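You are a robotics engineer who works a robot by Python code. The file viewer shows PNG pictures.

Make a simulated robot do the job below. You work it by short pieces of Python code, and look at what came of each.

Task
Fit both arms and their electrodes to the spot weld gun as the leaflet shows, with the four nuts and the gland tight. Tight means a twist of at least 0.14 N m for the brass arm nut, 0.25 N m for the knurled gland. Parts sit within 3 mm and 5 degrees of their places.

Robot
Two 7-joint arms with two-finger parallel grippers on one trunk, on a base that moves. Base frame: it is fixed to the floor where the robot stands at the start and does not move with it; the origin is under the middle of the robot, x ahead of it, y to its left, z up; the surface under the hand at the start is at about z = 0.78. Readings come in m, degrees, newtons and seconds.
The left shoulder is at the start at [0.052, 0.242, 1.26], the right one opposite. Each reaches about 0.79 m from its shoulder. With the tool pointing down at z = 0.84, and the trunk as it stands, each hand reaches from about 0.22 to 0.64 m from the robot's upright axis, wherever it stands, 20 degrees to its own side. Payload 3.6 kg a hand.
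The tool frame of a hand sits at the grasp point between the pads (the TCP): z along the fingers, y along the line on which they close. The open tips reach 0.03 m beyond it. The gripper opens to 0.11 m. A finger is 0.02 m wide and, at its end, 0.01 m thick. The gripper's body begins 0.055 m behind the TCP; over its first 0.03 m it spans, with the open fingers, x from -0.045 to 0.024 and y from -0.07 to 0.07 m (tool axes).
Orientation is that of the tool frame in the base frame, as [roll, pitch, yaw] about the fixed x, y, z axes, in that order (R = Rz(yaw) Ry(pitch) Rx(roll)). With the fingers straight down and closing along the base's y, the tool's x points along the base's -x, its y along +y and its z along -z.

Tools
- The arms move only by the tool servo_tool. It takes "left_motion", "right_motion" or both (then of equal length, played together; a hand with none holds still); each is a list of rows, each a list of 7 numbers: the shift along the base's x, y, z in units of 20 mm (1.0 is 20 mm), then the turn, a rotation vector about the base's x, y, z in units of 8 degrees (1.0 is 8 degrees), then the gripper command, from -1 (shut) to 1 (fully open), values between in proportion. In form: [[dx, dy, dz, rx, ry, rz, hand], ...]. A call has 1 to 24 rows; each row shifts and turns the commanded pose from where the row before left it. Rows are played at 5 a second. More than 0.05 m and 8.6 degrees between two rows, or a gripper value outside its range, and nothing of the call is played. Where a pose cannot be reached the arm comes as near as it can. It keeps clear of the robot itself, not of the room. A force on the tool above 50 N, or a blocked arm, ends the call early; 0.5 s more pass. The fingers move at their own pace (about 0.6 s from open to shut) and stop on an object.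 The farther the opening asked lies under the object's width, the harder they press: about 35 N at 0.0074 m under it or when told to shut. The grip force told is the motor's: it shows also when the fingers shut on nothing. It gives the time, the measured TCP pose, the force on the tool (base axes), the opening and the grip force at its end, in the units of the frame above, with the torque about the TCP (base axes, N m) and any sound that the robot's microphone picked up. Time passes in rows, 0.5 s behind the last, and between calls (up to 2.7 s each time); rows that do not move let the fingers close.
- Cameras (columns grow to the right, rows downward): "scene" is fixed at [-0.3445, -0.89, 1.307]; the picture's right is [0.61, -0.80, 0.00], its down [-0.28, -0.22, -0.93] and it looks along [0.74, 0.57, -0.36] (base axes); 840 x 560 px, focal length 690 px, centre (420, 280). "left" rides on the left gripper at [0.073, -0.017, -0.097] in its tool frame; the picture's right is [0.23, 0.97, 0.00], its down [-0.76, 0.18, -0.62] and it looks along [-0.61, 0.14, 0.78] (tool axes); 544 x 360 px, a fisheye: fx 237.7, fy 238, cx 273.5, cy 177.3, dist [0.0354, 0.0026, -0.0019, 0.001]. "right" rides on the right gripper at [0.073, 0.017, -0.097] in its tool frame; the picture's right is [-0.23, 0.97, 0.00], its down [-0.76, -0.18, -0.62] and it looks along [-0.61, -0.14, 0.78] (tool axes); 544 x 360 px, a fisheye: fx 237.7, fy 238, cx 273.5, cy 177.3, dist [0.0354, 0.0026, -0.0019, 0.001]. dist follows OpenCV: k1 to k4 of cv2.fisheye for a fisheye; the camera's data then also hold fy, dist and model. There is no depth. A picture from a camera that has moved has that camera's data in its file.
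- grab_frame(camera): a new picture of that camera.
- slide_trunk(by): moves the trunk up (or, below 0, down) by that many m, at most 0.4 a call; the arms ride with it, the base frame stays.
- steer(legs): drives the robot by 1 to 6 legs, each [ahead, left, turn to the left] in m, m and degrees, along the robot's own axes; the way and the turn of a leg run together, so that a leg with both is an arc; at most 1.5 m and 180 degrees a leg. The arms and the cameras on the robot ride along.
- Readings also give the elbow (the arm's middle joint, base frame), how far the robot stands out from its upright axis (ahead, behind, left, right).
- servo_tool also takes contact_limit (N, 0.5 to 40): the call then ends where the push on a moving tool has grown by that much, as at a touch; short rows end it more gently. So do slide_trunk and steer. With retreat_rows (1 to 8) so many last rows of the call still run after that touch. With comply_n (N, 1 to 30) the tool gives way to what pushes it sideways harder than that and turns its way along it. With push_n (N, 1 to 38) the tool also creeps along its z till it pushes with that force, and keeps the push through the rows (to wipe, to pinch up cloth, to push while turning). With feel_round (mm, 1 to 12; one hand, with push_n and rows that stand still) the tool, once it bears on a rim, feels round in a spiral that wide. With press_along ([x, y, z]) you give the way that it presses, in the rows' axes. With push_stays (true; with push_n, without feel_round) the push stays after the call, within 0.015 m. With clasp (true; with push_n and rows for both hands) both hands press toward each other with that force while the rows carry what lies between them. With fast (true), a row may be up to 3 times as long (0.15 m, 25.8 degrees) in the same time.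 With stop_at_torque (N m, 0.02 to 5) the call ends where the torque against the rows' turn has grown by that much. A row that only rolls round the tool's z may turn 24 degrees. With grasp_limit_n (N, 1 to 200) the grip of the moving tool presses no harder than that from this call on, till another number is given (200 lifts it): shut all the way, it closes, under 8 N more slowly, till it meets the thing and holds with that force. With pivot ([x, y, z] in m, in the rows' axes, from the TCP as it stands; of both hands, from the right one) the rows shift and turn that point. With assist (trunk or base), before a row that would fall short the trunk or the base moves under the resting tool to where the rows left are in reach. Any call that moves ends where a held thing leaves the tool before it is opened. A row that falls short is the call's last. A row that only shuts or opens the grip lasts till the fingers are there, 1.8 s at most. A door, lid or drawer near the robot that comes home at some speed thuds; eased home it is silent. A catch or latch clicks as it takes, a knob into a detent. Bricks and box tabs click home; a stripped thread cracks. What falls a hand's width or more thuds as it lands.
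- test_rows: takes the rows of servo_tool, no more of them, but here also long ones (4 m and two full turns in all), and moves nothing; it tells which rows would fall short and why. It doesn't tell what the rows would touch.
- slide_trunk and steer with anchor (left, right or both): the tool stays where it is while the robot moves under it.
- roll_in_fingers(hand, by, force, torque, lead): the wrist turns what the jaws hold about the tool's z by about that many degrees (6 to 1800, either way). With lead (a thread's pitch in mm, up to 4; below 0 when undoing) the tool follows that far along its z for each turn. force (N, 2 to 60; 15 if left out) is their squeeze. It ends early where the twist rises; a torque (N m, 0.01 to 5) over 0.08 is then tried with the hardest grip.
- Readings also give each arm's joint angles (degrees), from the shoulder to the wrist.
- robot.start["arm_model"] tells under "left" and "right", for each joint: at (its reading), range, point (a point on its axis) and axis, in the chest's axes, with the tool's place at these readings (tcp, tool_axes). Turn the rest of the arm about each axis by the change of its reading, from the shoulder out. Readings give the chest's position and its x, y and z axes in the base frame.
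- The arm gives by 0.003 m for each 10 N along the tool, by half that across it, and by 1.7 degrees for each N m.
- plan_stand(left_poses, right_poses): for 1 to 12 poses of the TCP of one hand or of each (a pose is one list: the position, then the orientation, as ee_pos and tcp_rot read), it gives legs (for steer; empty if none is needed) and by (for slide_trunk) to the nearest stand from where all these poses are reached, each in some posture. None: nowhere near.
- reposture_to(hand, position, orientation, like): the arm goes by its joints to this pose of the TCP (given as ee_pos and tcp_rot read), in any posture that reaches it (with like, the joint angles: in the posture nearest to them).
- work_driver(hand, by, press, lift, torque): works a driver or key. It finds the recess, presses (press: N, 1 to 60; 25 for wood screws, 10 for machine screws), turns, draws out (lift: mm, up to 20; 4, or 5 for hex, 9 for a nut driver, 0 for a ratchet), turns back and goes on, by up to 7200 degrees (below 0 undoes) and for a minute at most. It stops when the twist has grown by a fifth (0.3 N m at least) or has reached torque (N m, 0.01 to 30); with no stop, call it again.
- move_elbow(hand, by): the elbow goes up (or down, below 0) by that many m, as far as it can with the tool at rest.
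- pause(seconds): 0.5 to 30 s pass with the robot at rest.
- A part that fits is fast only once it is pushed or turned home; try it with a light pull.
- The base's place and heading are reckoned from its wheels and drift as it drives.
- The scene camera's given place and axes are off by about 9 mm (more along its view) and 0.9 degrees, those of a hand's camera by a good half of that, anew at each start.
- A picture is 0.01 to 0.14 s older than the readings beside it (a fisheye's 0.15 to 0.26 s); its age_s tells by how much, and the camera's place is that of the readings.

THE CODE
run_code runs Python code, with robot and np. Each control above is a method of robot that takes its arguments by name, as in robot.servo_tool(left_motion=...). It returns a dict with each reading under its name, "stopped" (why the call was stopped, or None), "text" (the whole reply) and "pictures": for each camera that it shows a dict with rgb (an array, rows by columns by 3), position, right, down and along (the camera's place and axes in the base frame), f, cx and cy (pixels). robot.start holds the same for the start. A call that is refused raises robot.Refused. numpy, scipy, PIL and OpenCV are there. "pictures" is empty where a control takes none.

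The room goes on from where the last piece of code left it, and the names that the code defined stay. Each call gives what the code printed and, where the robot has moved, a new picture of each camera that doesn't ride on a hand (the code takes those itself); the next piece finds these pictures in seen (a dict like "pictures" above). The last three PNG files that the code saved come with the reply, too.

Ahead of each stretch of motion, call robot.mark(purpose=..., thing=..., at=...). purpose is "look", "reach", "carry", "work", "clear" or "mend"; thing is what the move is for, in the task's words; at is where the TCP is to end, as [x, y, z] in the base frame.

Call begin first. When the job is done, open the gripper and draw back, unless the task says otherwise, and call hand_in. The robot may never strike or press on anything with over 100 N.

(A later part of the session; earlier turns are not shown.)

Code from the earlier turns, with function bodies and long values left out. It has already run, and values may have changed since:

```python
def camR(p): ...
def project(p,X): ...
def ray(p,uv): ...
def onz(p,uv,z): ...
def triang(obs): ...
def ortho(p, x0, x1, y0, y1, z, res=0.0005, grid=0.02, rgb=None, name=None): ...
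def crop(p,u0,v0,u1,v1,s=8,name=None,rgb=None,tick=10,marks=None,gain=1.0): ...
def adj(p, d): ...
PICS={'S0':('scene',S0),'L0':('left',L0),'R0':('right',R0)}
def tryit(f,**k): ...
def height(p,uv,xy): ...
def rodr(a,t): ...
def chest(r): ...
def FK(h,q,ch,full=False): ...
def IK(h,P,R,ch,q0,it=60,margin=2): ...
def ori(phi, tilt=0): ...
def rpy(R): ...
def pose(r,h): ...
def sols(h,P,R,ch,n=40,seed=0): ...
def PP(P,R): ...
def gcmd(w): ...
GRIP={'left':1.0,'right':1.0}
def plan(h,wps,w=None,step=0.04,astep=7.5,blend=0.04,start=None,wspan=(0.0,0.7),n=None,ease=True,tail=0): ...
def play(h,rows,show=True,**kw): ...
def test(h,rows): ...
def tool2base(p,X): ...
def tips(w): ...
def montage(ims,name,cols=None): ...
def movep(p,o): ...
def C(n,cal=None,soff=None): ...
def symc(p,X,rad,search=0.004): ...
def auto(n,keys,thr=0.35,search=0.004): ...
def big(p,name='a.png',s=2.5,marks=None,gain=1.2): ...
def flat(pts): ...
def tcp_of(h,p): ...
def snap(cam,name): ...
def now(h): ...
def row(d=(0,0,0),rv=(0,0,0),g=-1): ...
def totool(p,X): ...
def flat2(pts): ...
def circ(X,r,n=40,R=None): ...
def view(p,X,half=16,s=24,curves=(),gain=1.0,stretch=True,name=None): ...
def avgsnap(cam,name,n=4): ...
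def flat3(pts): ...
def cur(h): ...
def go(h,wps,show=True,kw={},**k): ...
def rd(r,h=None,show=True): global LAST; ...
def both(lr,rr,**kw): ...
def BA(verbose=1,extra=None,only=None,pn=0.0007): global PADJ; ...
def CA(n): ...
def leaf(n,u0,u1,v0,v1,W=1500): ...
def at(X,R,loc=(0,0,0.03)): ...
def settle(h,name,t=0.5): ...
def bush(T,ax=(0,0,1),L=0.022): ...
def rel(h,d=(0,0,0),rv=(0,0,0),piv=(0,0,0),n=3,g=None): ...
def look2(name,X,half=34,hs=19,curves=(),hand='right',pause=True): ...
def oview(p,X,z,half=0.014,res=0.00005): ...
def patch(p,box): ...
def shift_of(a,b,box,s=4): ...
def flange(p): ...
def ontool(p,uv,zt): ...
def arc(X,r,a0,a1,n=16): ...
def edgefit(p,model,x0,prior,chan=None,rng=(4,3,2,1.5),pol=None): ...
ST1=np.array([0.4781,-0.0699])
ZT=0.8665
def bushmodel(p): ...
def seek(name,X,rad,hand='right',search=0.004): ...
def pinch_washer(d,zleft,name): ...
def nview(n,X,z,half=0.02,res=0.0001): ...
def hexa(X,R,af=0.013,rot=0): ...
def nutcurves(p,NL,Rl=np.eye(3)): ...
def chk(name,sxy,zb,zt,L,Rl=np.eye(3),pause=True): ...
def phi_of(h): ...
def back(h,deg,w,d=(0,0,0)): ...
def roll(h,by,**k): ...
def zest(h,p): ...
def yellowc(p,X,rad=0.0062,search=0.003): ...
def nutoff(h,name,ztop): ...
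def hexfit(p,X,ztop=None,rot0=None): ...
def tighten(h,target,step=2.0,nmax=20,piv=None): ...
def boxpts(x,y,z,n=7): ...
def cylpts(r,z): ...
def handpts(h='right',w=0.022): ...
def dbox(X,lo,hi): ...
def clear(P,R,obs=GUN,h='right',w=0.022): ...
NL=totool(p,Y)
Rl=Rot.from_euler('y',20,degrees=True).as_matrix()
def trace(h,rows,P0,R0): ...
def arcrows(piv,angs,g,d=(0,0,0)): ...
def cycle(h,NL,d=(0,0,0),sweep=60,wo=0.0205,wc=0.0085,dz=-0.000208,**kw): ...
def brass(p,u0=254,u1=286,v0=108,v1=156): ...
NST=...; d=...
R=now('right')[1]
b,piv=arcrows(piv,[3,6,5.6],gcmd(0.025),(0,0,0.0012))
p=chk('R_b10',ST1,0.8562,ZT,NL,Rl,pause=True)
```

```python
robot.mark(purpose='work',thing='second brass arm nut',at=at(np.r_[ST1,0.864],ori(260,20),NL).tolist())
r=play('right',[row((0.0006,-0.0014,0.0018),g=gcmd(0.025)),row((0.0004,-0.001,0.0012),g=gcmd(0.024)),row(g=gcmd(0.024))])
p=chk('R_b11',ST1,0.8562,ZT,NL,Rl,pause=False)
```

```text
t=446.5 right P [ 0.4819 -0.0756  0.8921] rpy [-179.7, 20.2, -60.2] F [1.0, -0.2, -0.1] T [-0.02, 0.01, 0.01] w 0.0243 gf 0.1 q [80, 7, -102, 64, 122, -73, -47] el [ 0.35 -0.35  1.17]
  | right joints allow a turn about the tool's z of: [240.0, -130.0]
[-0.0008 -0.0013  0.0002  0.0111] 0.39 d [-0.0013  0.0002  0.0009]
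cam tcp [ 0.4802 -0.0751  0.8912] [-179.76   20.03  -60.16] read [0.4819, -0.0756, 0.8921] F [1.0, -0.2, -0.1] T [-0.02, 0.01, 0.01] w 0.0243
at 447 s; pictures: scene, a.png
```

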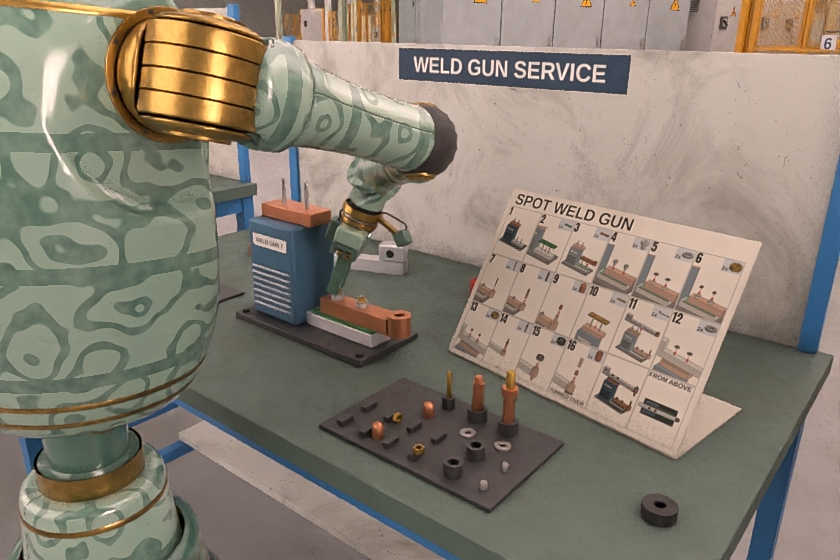

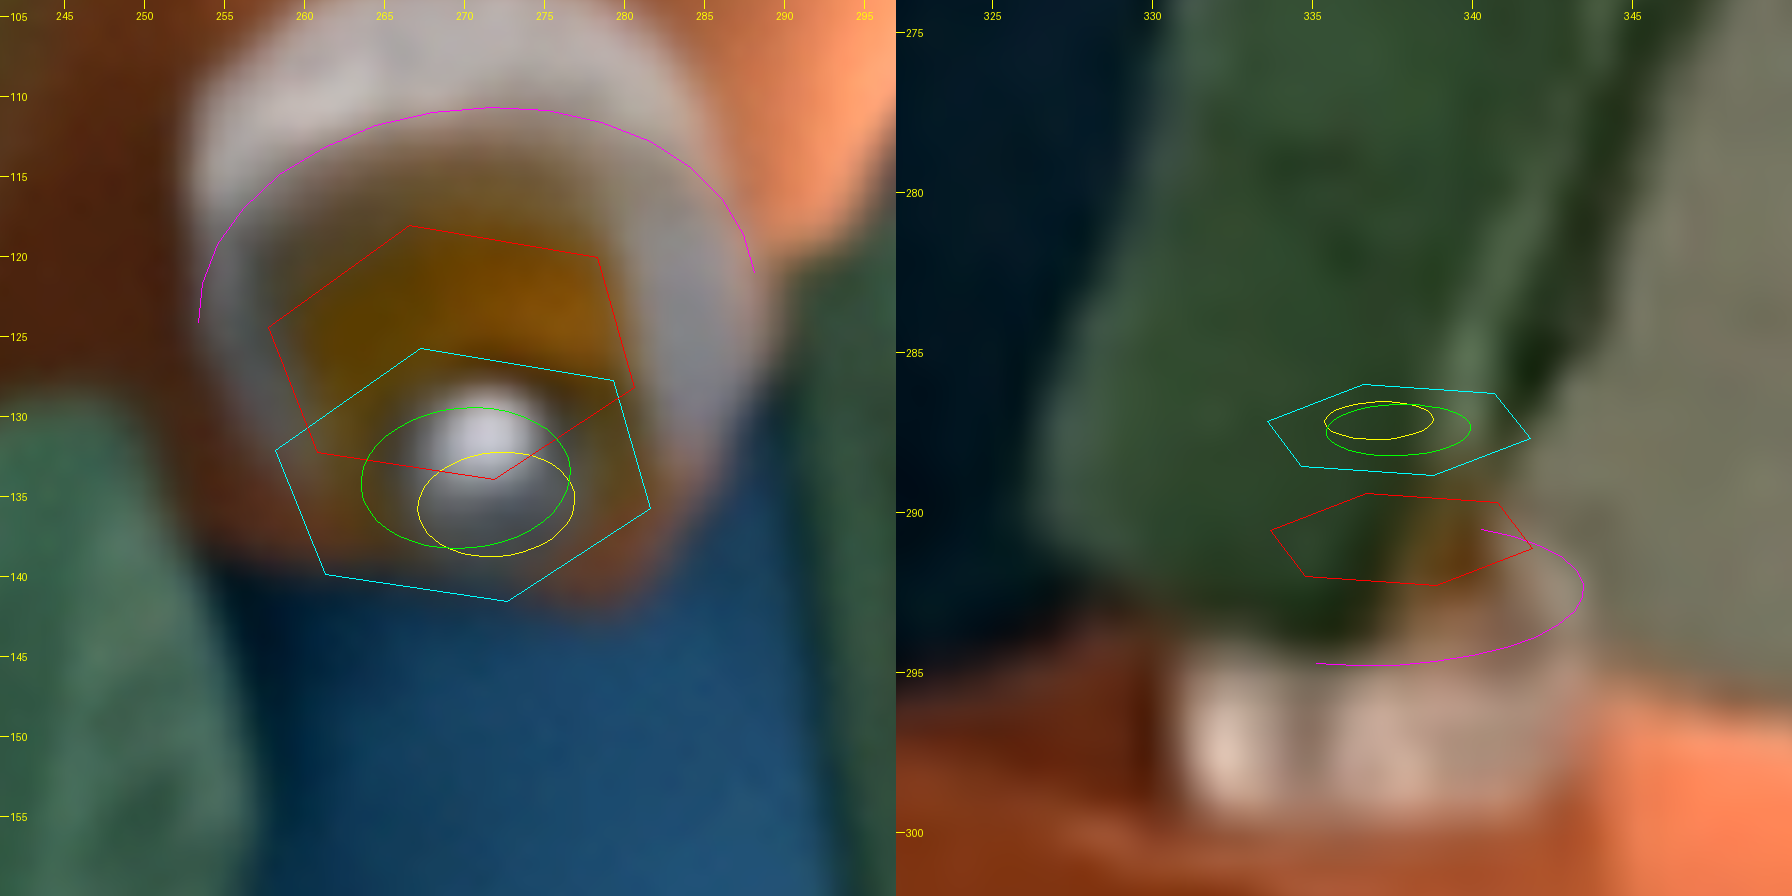

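```python
r=play('right',[row((-0.001,-0.0002,-0.0005),g=gcmd(0.019)),row(g=-1),row(g=-1),row(g=-1)])
if r['right_grip_width']<0.0135:
    R=now('right')[1]; piv=R@NL
    f,piv=arcrows(piv,[-3]+[-5.7]*10,-1,(0,0,-0.0002))
    r=play('right',f,stop_at_torque=0.2)
    F=np.array(r['right_force']); print('tz',r['right_wrist_torque'][2]-np.cross(now('right')[1]@NL,F)[2],'phi',phi_of('right'))
p=chk('R_b12',ST1,0.8562,ZT,NL,Rl,pause=False)
```

```text
t=447.6 right P [ 0.48   -0.0746  0.8924] rpy [-179.5, 20.2, -60.5] F [2.2, 1.9, -0.1] T [0.0, 0.01, -0.12] w 0.0122 gf 35.4 q [80, 7, -102, 65, 121, -72, -46] el [ 0.35 -0.36  1.17]
  | right joints allow a turn about the tool's z of: [240.0, -130.0]
t=448.6 right P [ 0.4795 -0.0743  0.8924] rpy [-179.7, 20.2, -64.7] F [0.8, 1.3, 0.3] T [-0.02, -0.02, 0.12] w 0.0122 gf 34.7 q [81, 8, -103, 67, 120, -70, -42] el [ 0.35 -0.36  1.17]
  | right joints allow a turn about the tool's z of: [240.0, -130.0]
  | stopped in row 3 (right hand): the torque grew by the amount asked; the commanded pose is now the measured one
tz 0.1246905455700034 phi 295.3
[-0.0021 -0.0006  0.0002  0.0109] 0.48 d [-0.0013  0.0009  0.0005]
cam tcp [ 0.4785 -0.0752  0.8916] [-179.56   20.12  -64.77] read [0.4795, -0.0743, 0.8924] F [0.8, 1.3, 0.3] T [-0.02, -0.02, 0.12] w 0.0122
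at 449 s; pictures: scene, a.png
```

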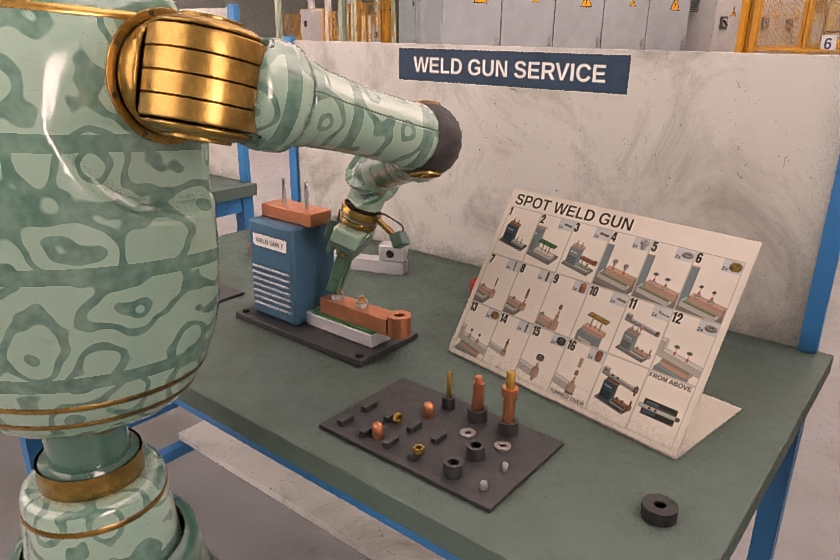

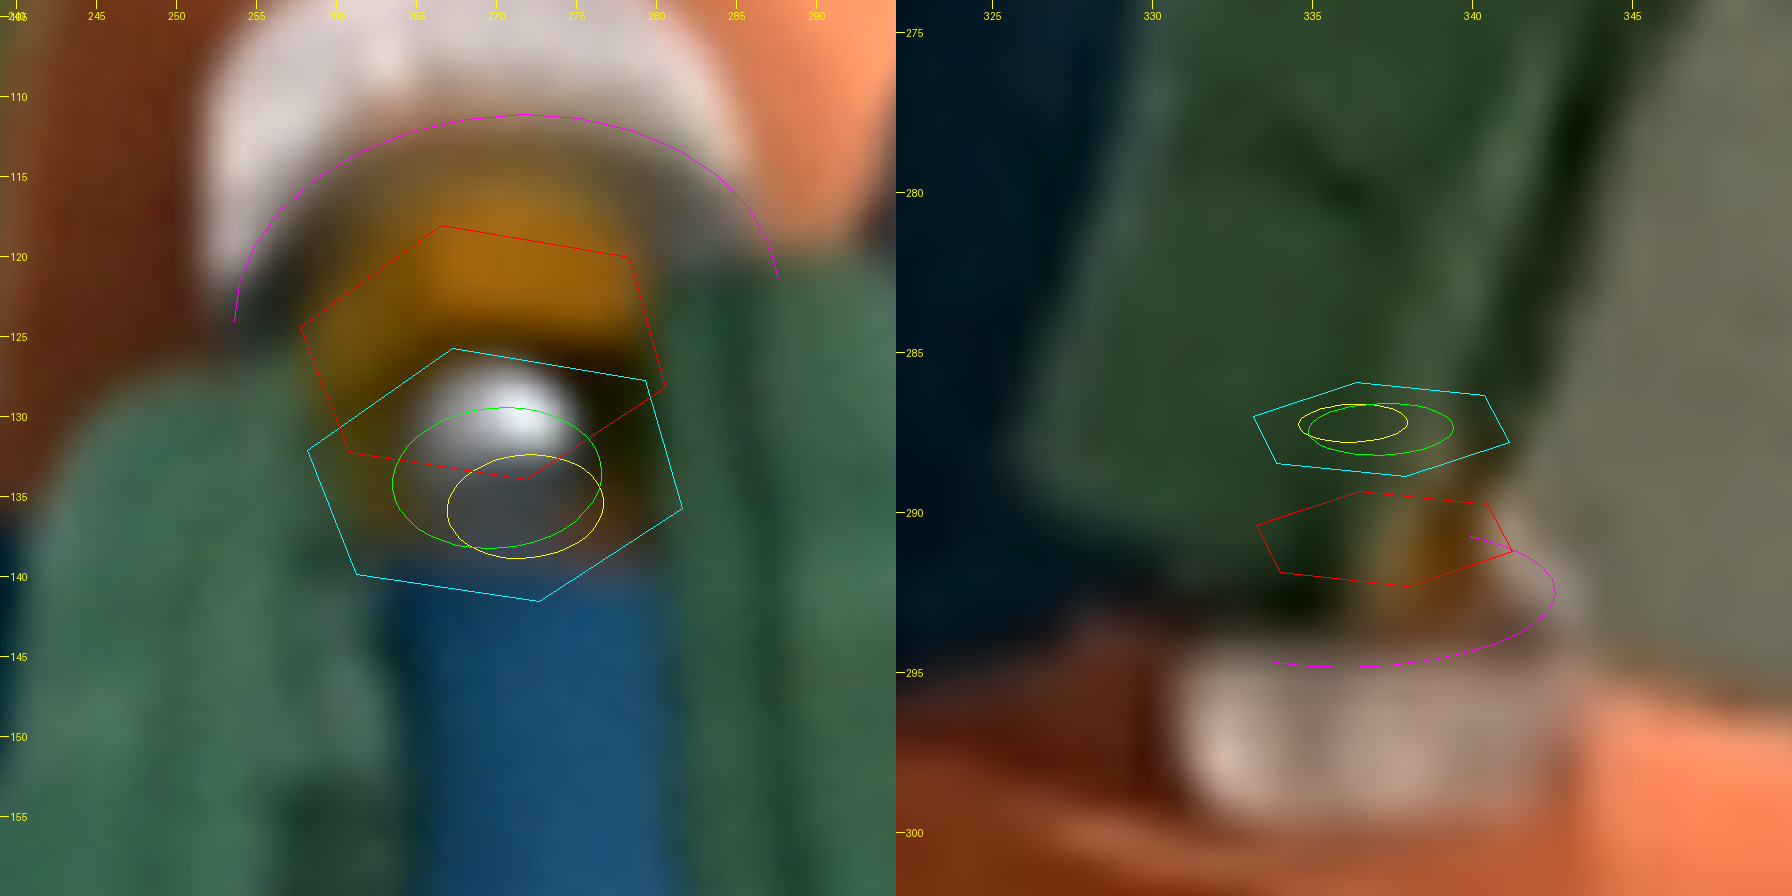

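```python
out=tighten('right',0.25,step=3.0,nmax=12,piv=now('right')[1]@NL)
r=rd(robot.pause(seconds=0.6),'right')
p=chk('R_b13',ST1,0.8562,ZT,NL,Rl,pause=False)
```

```text
[(np.float64(292.3), 0.236, 0.0124), (np.float64(289.5), 0.199, 0.0125), (np.float64(286.6), 0.19, 0.0128), (np.float64(283.5), 0.172, 0.013), (np.float64(280.6), 0.229, 0.0134), (np.float64(277.3), 0.209, 0.0136), (np.float64(274.3), 0.221, 0.0137), (np.float64(271.4), 0.176, 0.0137), (np.float64(268.2), 0.133, 0.0137), (np.float64(264.8), 0.115, 0.0137), (np.float64(262.0), 0.077, 0.0136), (np.float64(259.0), -0.007, 0.0135)]
t=457.0 right P [ 0.4773 -0.0734  0.8932] rpy [-179.6, 20.4, -101.3] F [-2.0, 0.1, 0.2] T [-0.01, 0.12, -0.09] w 0.0135 gf 35.2 q [86, 11, -112, 81, 100, -52, 6] el [ 0.36 -0.38  1.19]
[-0.0007  0.0014  0.0002  0.0109] 0.24 d [-0.0002  0.0019 -0.0003]
cam tcp [ 0.4764 -0.0744  0.8923] [-179.67   20.32 -101.29] read [0.4773, -0.0734, 0.8932] F [-2.0, 0.1, 0.2] T [-0.01, 0.12, -0.09] w 0.0135
at 457 s; pictures: scene, a.png
```

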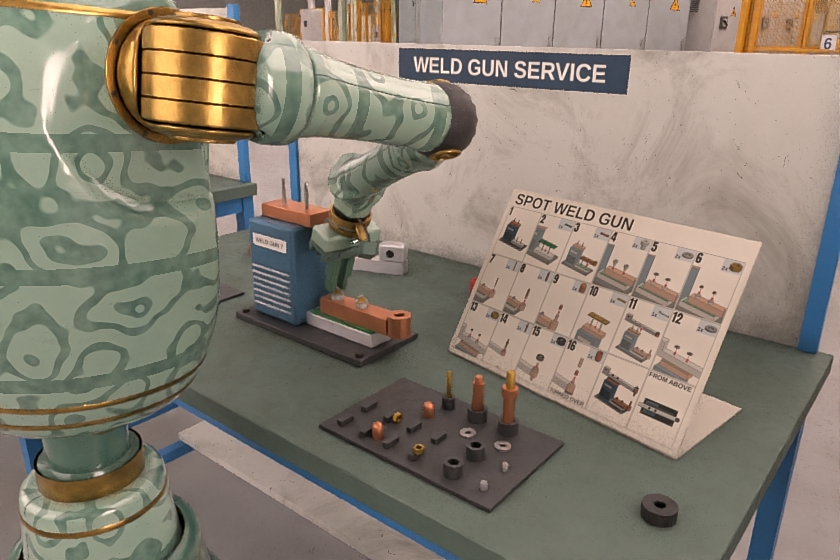

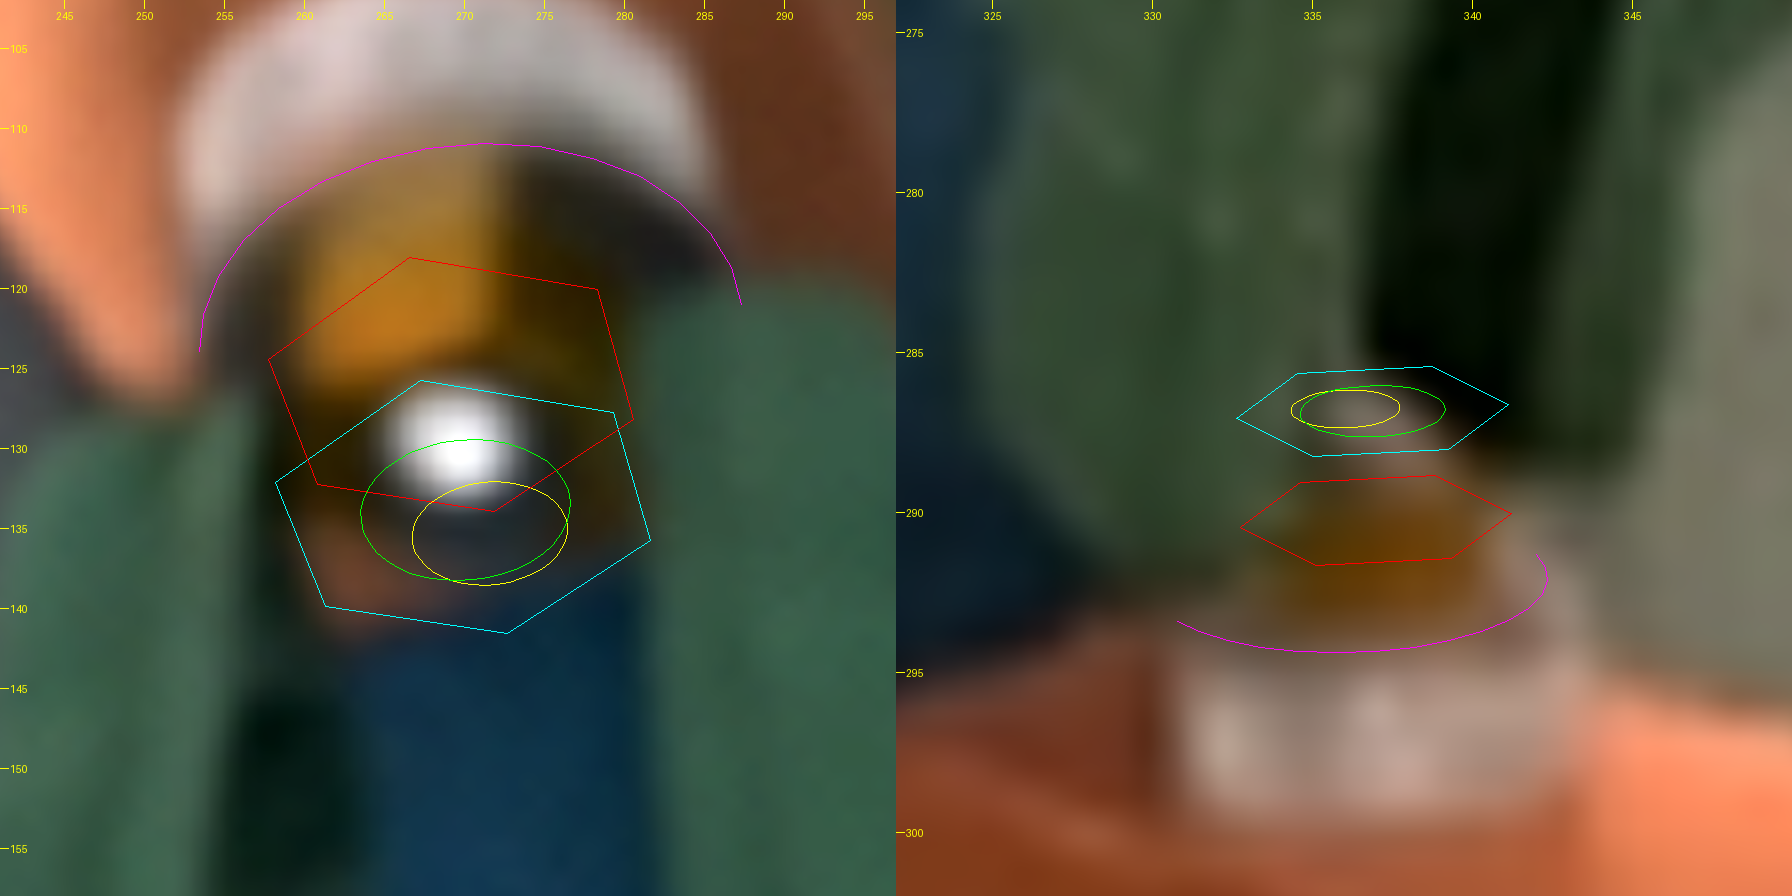

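```python
Lc=np.array([0.55,-0.48,0.90])
for n,(c,p) in PICS.items():
    if c=='scene': continue
    q=C(n); v=Lc-q['position']; dist=np.linalg.norm(v); a=np.degrees(np.arccos(v@q['along']/dist))
    if a<55 and dist<0.45: print(n,c,round(dist,2),round(a),q['position'].round(2))
avgsnap('scene','S9',n=8); S=C('S9')
crop(S,440,180,770,460,s=5,name='a.png',tick=20)
```

```text
R2 right 0.32 50 [ 0.28 -0.6   1.01]
R24 right 0.34 46 [ 0.22 -0.55  0.93]
R25 right 0.34 48 [ 0.22 -0.55  0.92]
R37 right 0.42 49 [ 0.42 -0.09  0.99]
R38 right 0.37 31 [ 0.2  -0.36  0.91]
R_b0 right 0.37 31 [ 0.2  -0.36  0.91]
R_b1 right 0.36 33 [ 0.2  -0.37  0.9 ]
R_b2 right 0.36 33 [ 0.21 -0.37  0.89]
at 457 s; pictures: a.png
```

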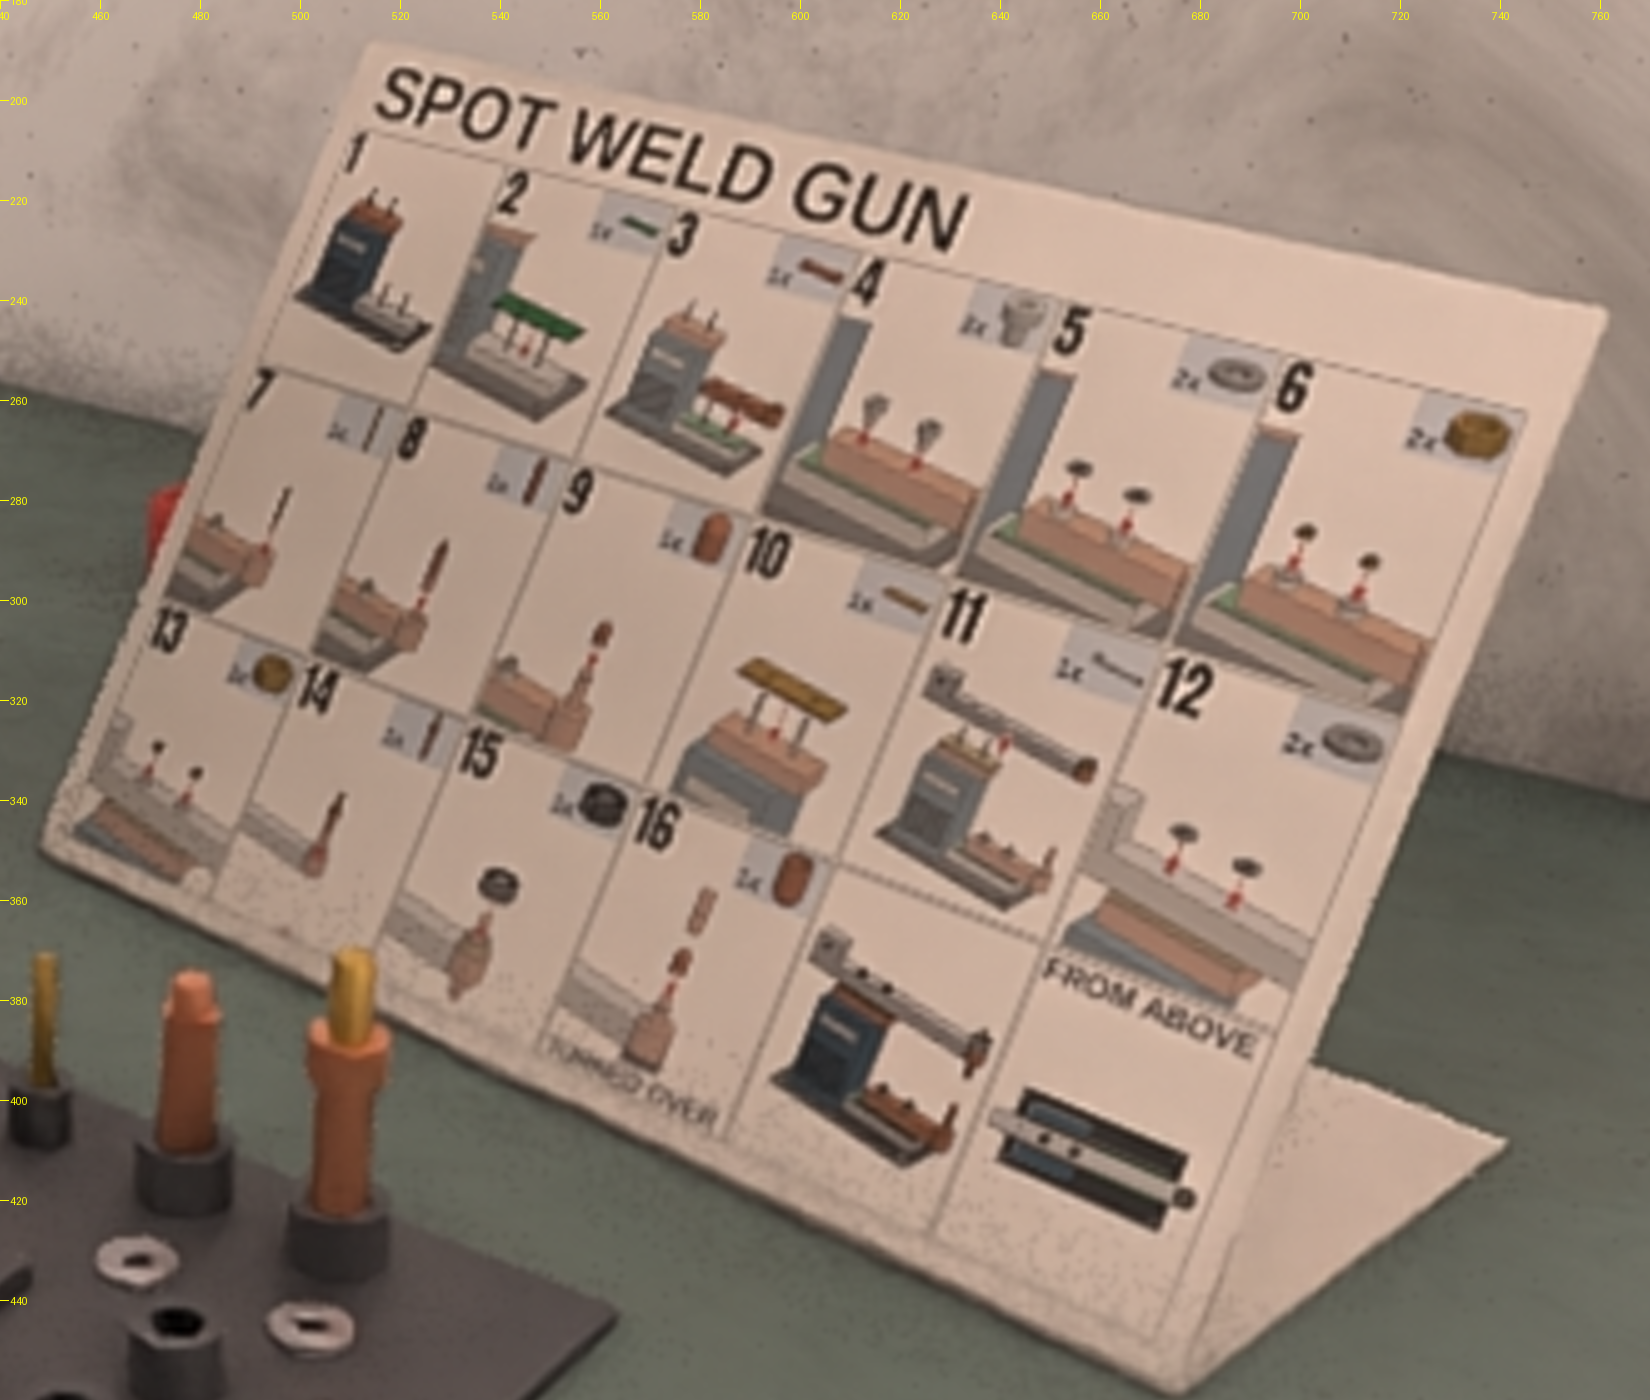

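```python
TU=np.array([0.3874,-0.3841,0.841])
Rt=ori(300)
P0,R0=cur('right')
Pt=np.array([TU[0],TU[1],0.884])
wps=[(P0+[0,-0.012,0.028],R0),(np.array([0.455,-0.17,0.945]),ori(270,12)),(Pt+[0,0.01,0.04],Rt),(Pt,Rt)]
GRIP['right']=gcmd(0.024)
rows=[row(g=gcmd(0.024))]*2+plan('right',wps,start=(P0,R0),blend=0.03)
print(len(rows),[round(float(clear(P,R,w=0.024)),3) for P,R in trace('right',rows,P0,R0)])
test('right',rows)
robot.mark(purpose='clear',thing='second brass arm nut',at=wps[0][0].tolist())
robot.mark(purpose='reach',thing='brass water tube',at=[TU[0],TU[1],0.856])
r=play('right',rows)
p=look2('R_t0',TU-[0,0,0.015],half=60,hs=30,curves=[circ(TU,0.0035),circ(TU-[0,0,0.041],0.0035)])
crop(C('S8'),320,275,380,320,s=24,name='b.png',tick=5,gain=1.2)
```

```text
14 [0.017, 0.017, 0.017, 0.018, 0.034, 0.065, 0.097, 0.128, 0.159, 0.192, 0.226, 0.257, 0.285, 0.296, 0.299]
TEST 14 every row is in reach
t=460.6 right P [ 0.3887 -0.384   0.884 ] rpy [180.0, 0.1, -59.7] F [0.7, -0.4, 0.0] T [-0.01, -0.01, 0.0] w 0.0246 gf 0.1 q [93, 55, -123, 112, 93, -68, -39] el [ 0.25 -0.59  1.23]
  | right joints allow a turn about the tool's z of: [210.0, -130.0]
cam tcp [ 0.3889 -0.3846  0.884 ] [-179.95   -0.05  -59.8 ] read [0.3888, -0.3838, 0.8842] F [-0.6, 0.2, 0.4] T [-0.01, 0.0, 0.01] w 0.0246
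at 461 s; pictures: scene, a.png, b.png
```

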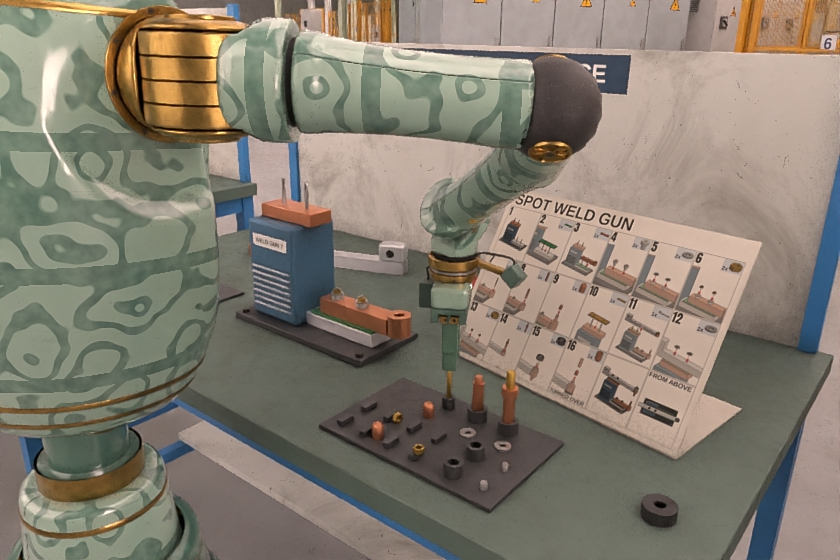

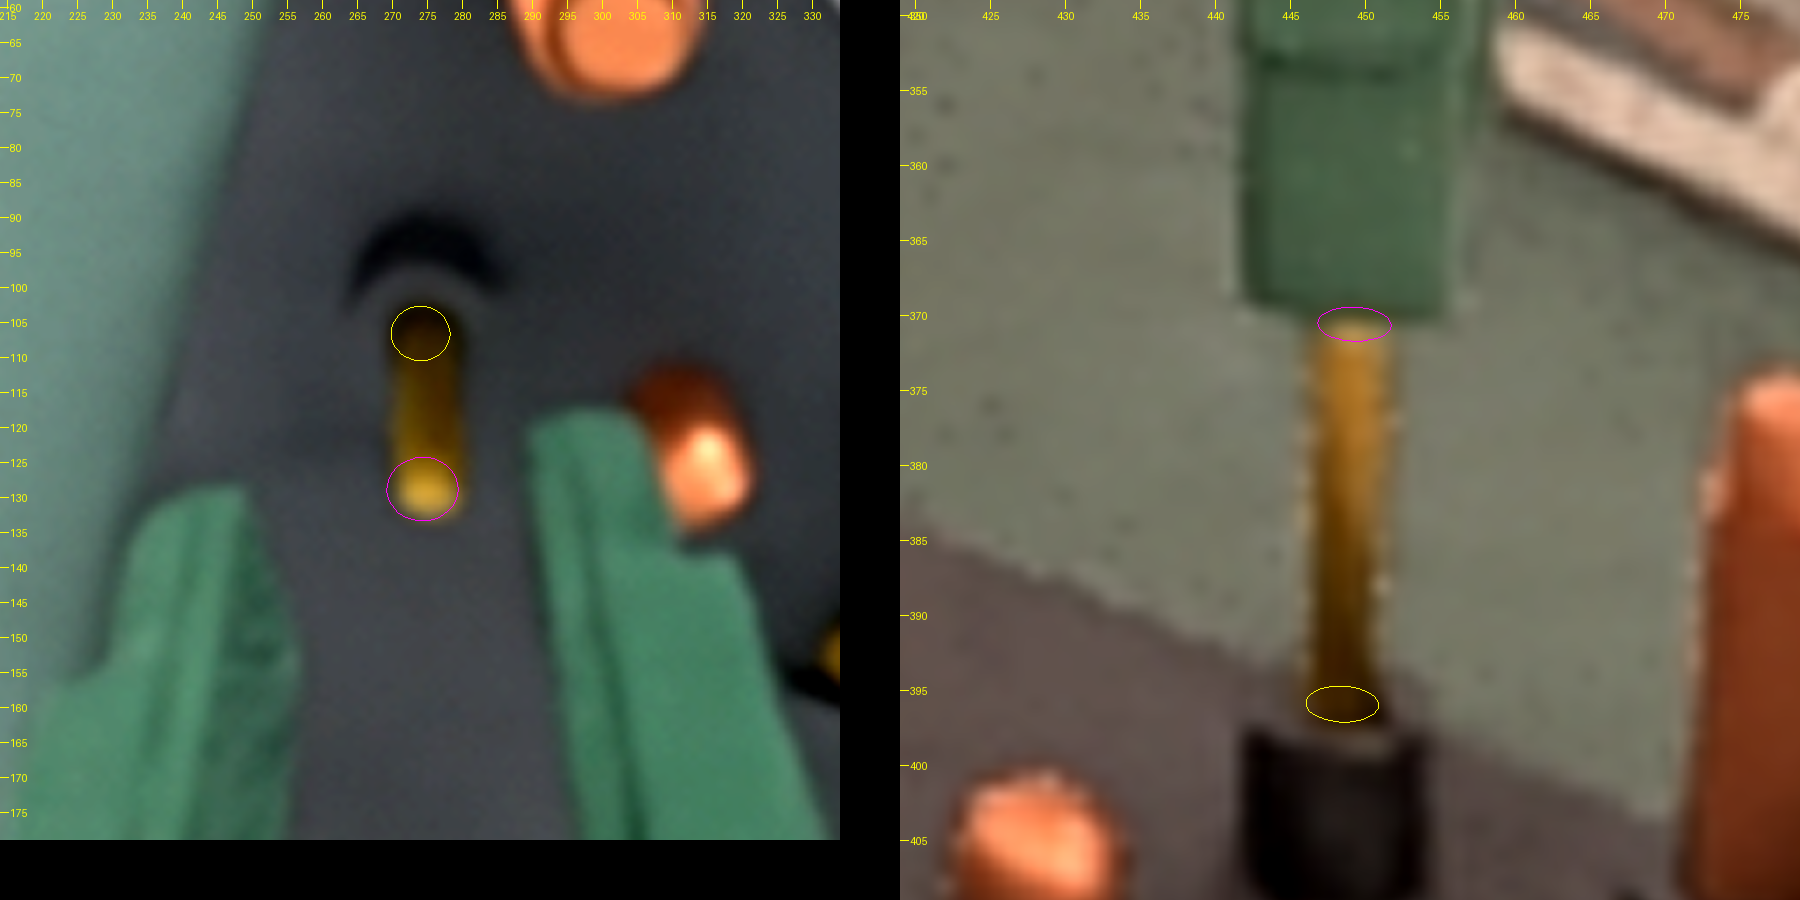

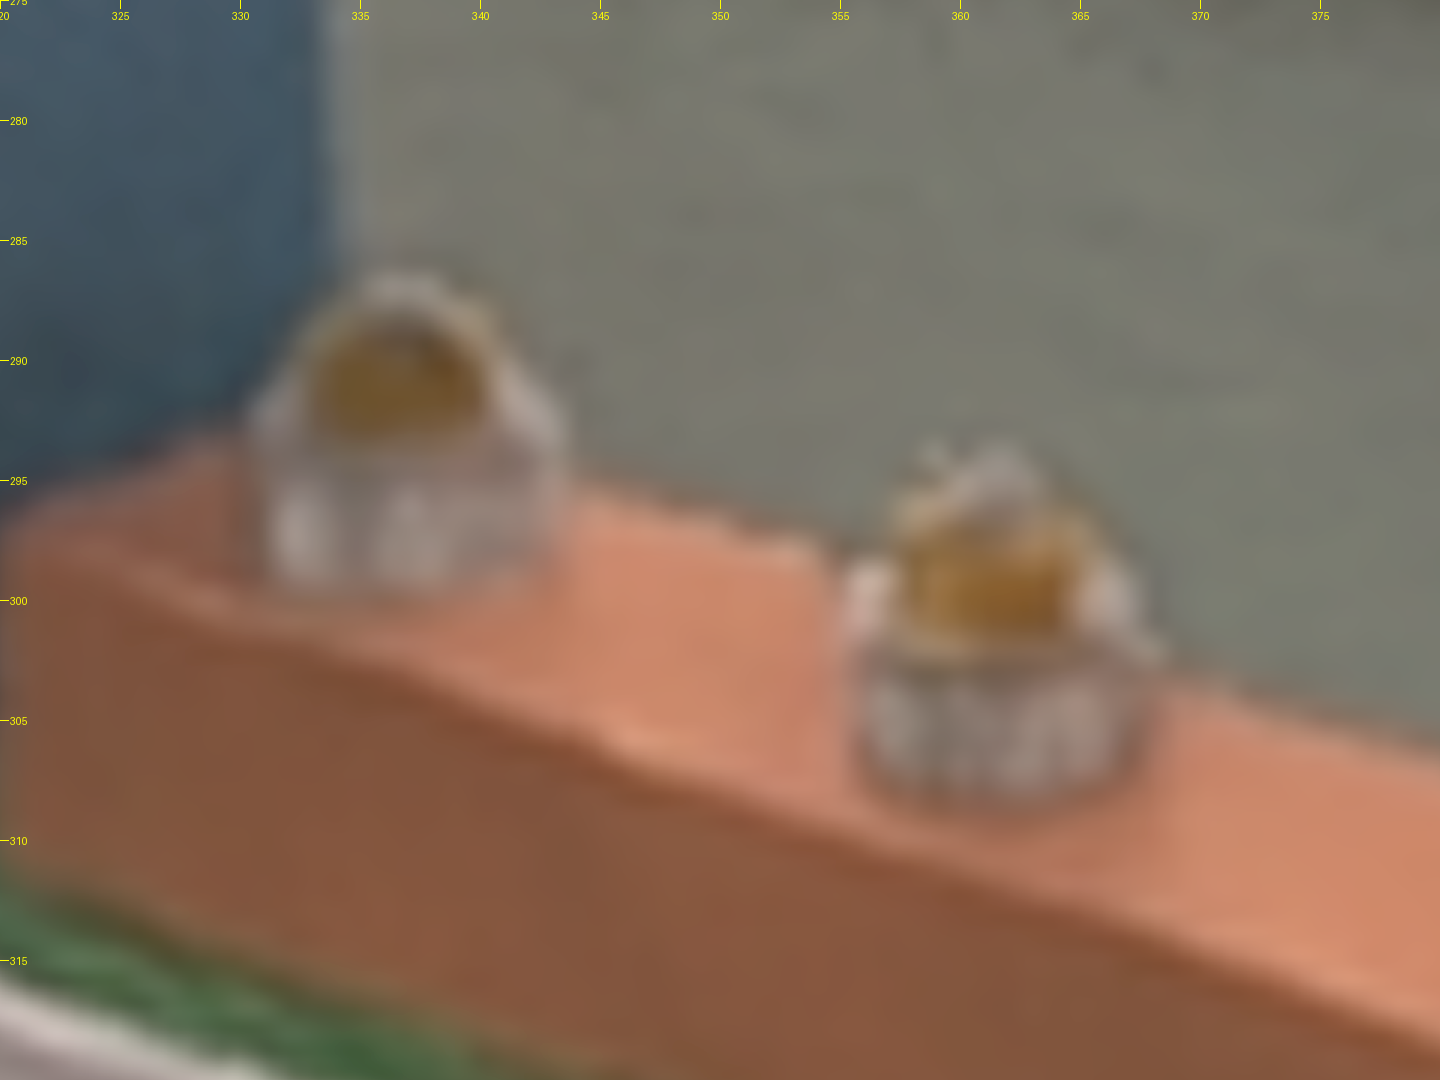

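```python
P0,R0=cur('right')
Pg=P0+np.array([-0.0017,0.0002,0]); Pg[2]=0.855
rows=plan('right',[(Pg,Rt)],start=(P0,R0),step=0.012,w=0.018)
r=play('right',rows+[row(g=gcmd(0.018))]+[row(g=-1)]*3,grasp_limit_n=30)
p=look2('R_t1',TU-[0,0,0.02],half=60,hs=30,curves=[circ(TU,0.0035),circ(TU-[0,0,0.041],0.0035)],pause=False)
```

```text
t=463.5 right P [ 0.3879 -0.3841  0.8544] rpy [179.9, 0.2, -59.9] F [-0.5, 0.7, -1.1] T [-0.03, 0.02, 0.0] w 0.0057 gf 32.1 q [89, 53, -123, 109, 89, -65, -40] el [ 0.26 -0.58  1.22]
  | right joints allow a turn about the tool's z of: [210.0, -130.0]
cam tcp [ 0.386  -0.384   0.8535] [179.87  -0.02 -59.97] read [0.3879, -0.3841, 0.8544] F [-0.5, 0.7, -1.1] T [-0.03, 0.02, 0.0] w 0.0057
at 464 s; pictures: scene, a.png
```

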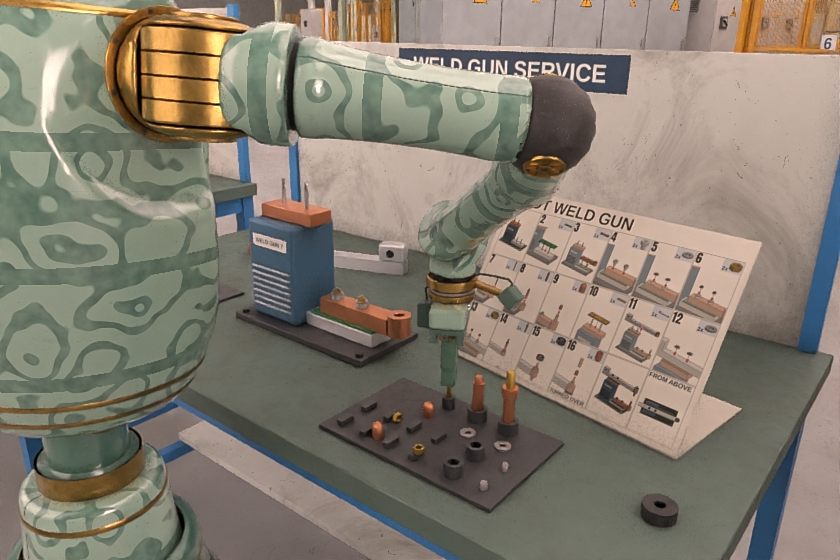

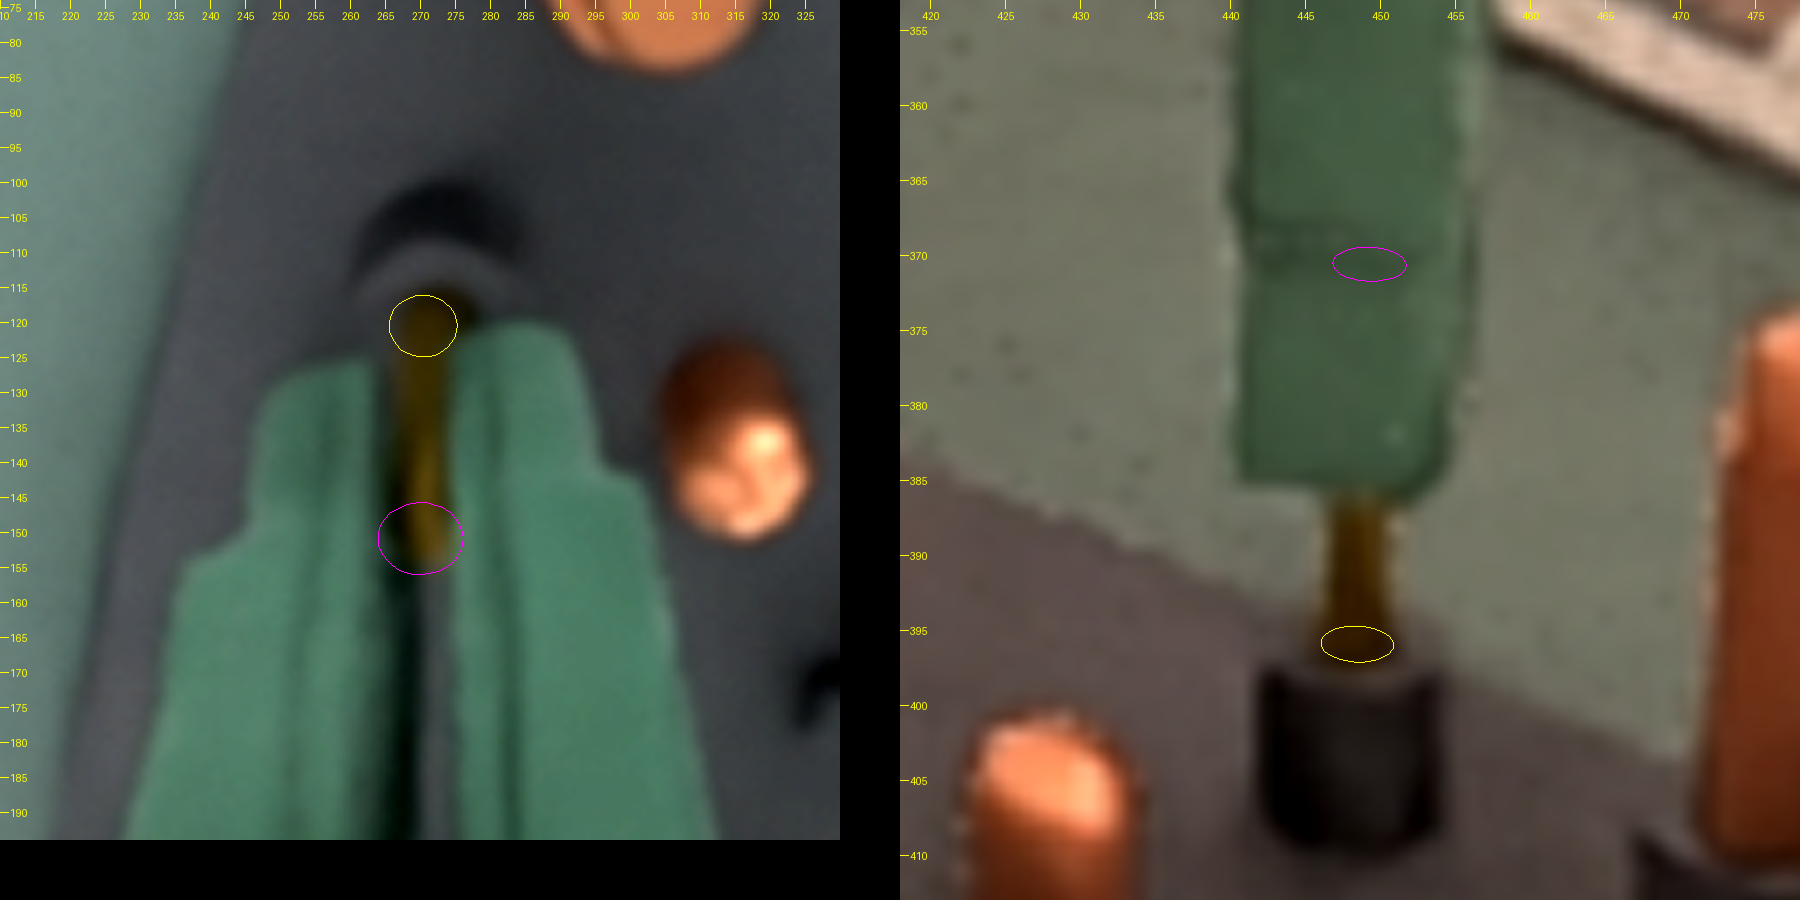

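```python
SK=np.array([0.4762,-0.2147,0.852])
P0,R0=cur('right')
Pk=np.array([SK[0],SK[1],0.930])
robot.mark(purpose='carry',thing='brass water tube',at=[SK[0],SK[1],0.90])
rows=plan('right',[(P0+[0,0,0.075],Rt),(Pk+[-0.01,-0.02,0.025],Rt),(Pk,Rt)],start=(P0,R0),blend=0.03,step=0.032)
r=play('right',rows)
p=look2('R_t2',SK+[0,0,0.008],half=46,hs=28,curves=[circ(SK,0.0085),circ(tool2base(C('R_t1'),[0,0,0])*0+np.r_[Pk[:2],Pk[2]-0.069],0.0035)])
```

```text
t=466.1 right P [ 0.4745 -0.2138  0.9312] rpy [-179.8, 0.0, -59.9] F [0.2, -0.3, -0.3] T [0.02, -0.03, 0.0] w 0.0057 gf 32.9 q [95, 24, -115, 92, 111, -76, -31] el [ 0.35 -0.44  1.25]
  | right joints allow a turn about the tool's z of: [220.0, -150.0]
cam tcp [ 0.4745 -0.2154  0.9295] [-179.75    0.03  -59.95] read [0.4744, -0.2141, 0.9314] F [-0.1, 0.4, -1.0] T [0.01, -0.02, 0.03] w 0.0057
at 467 s; pictures: scene, a.png
```

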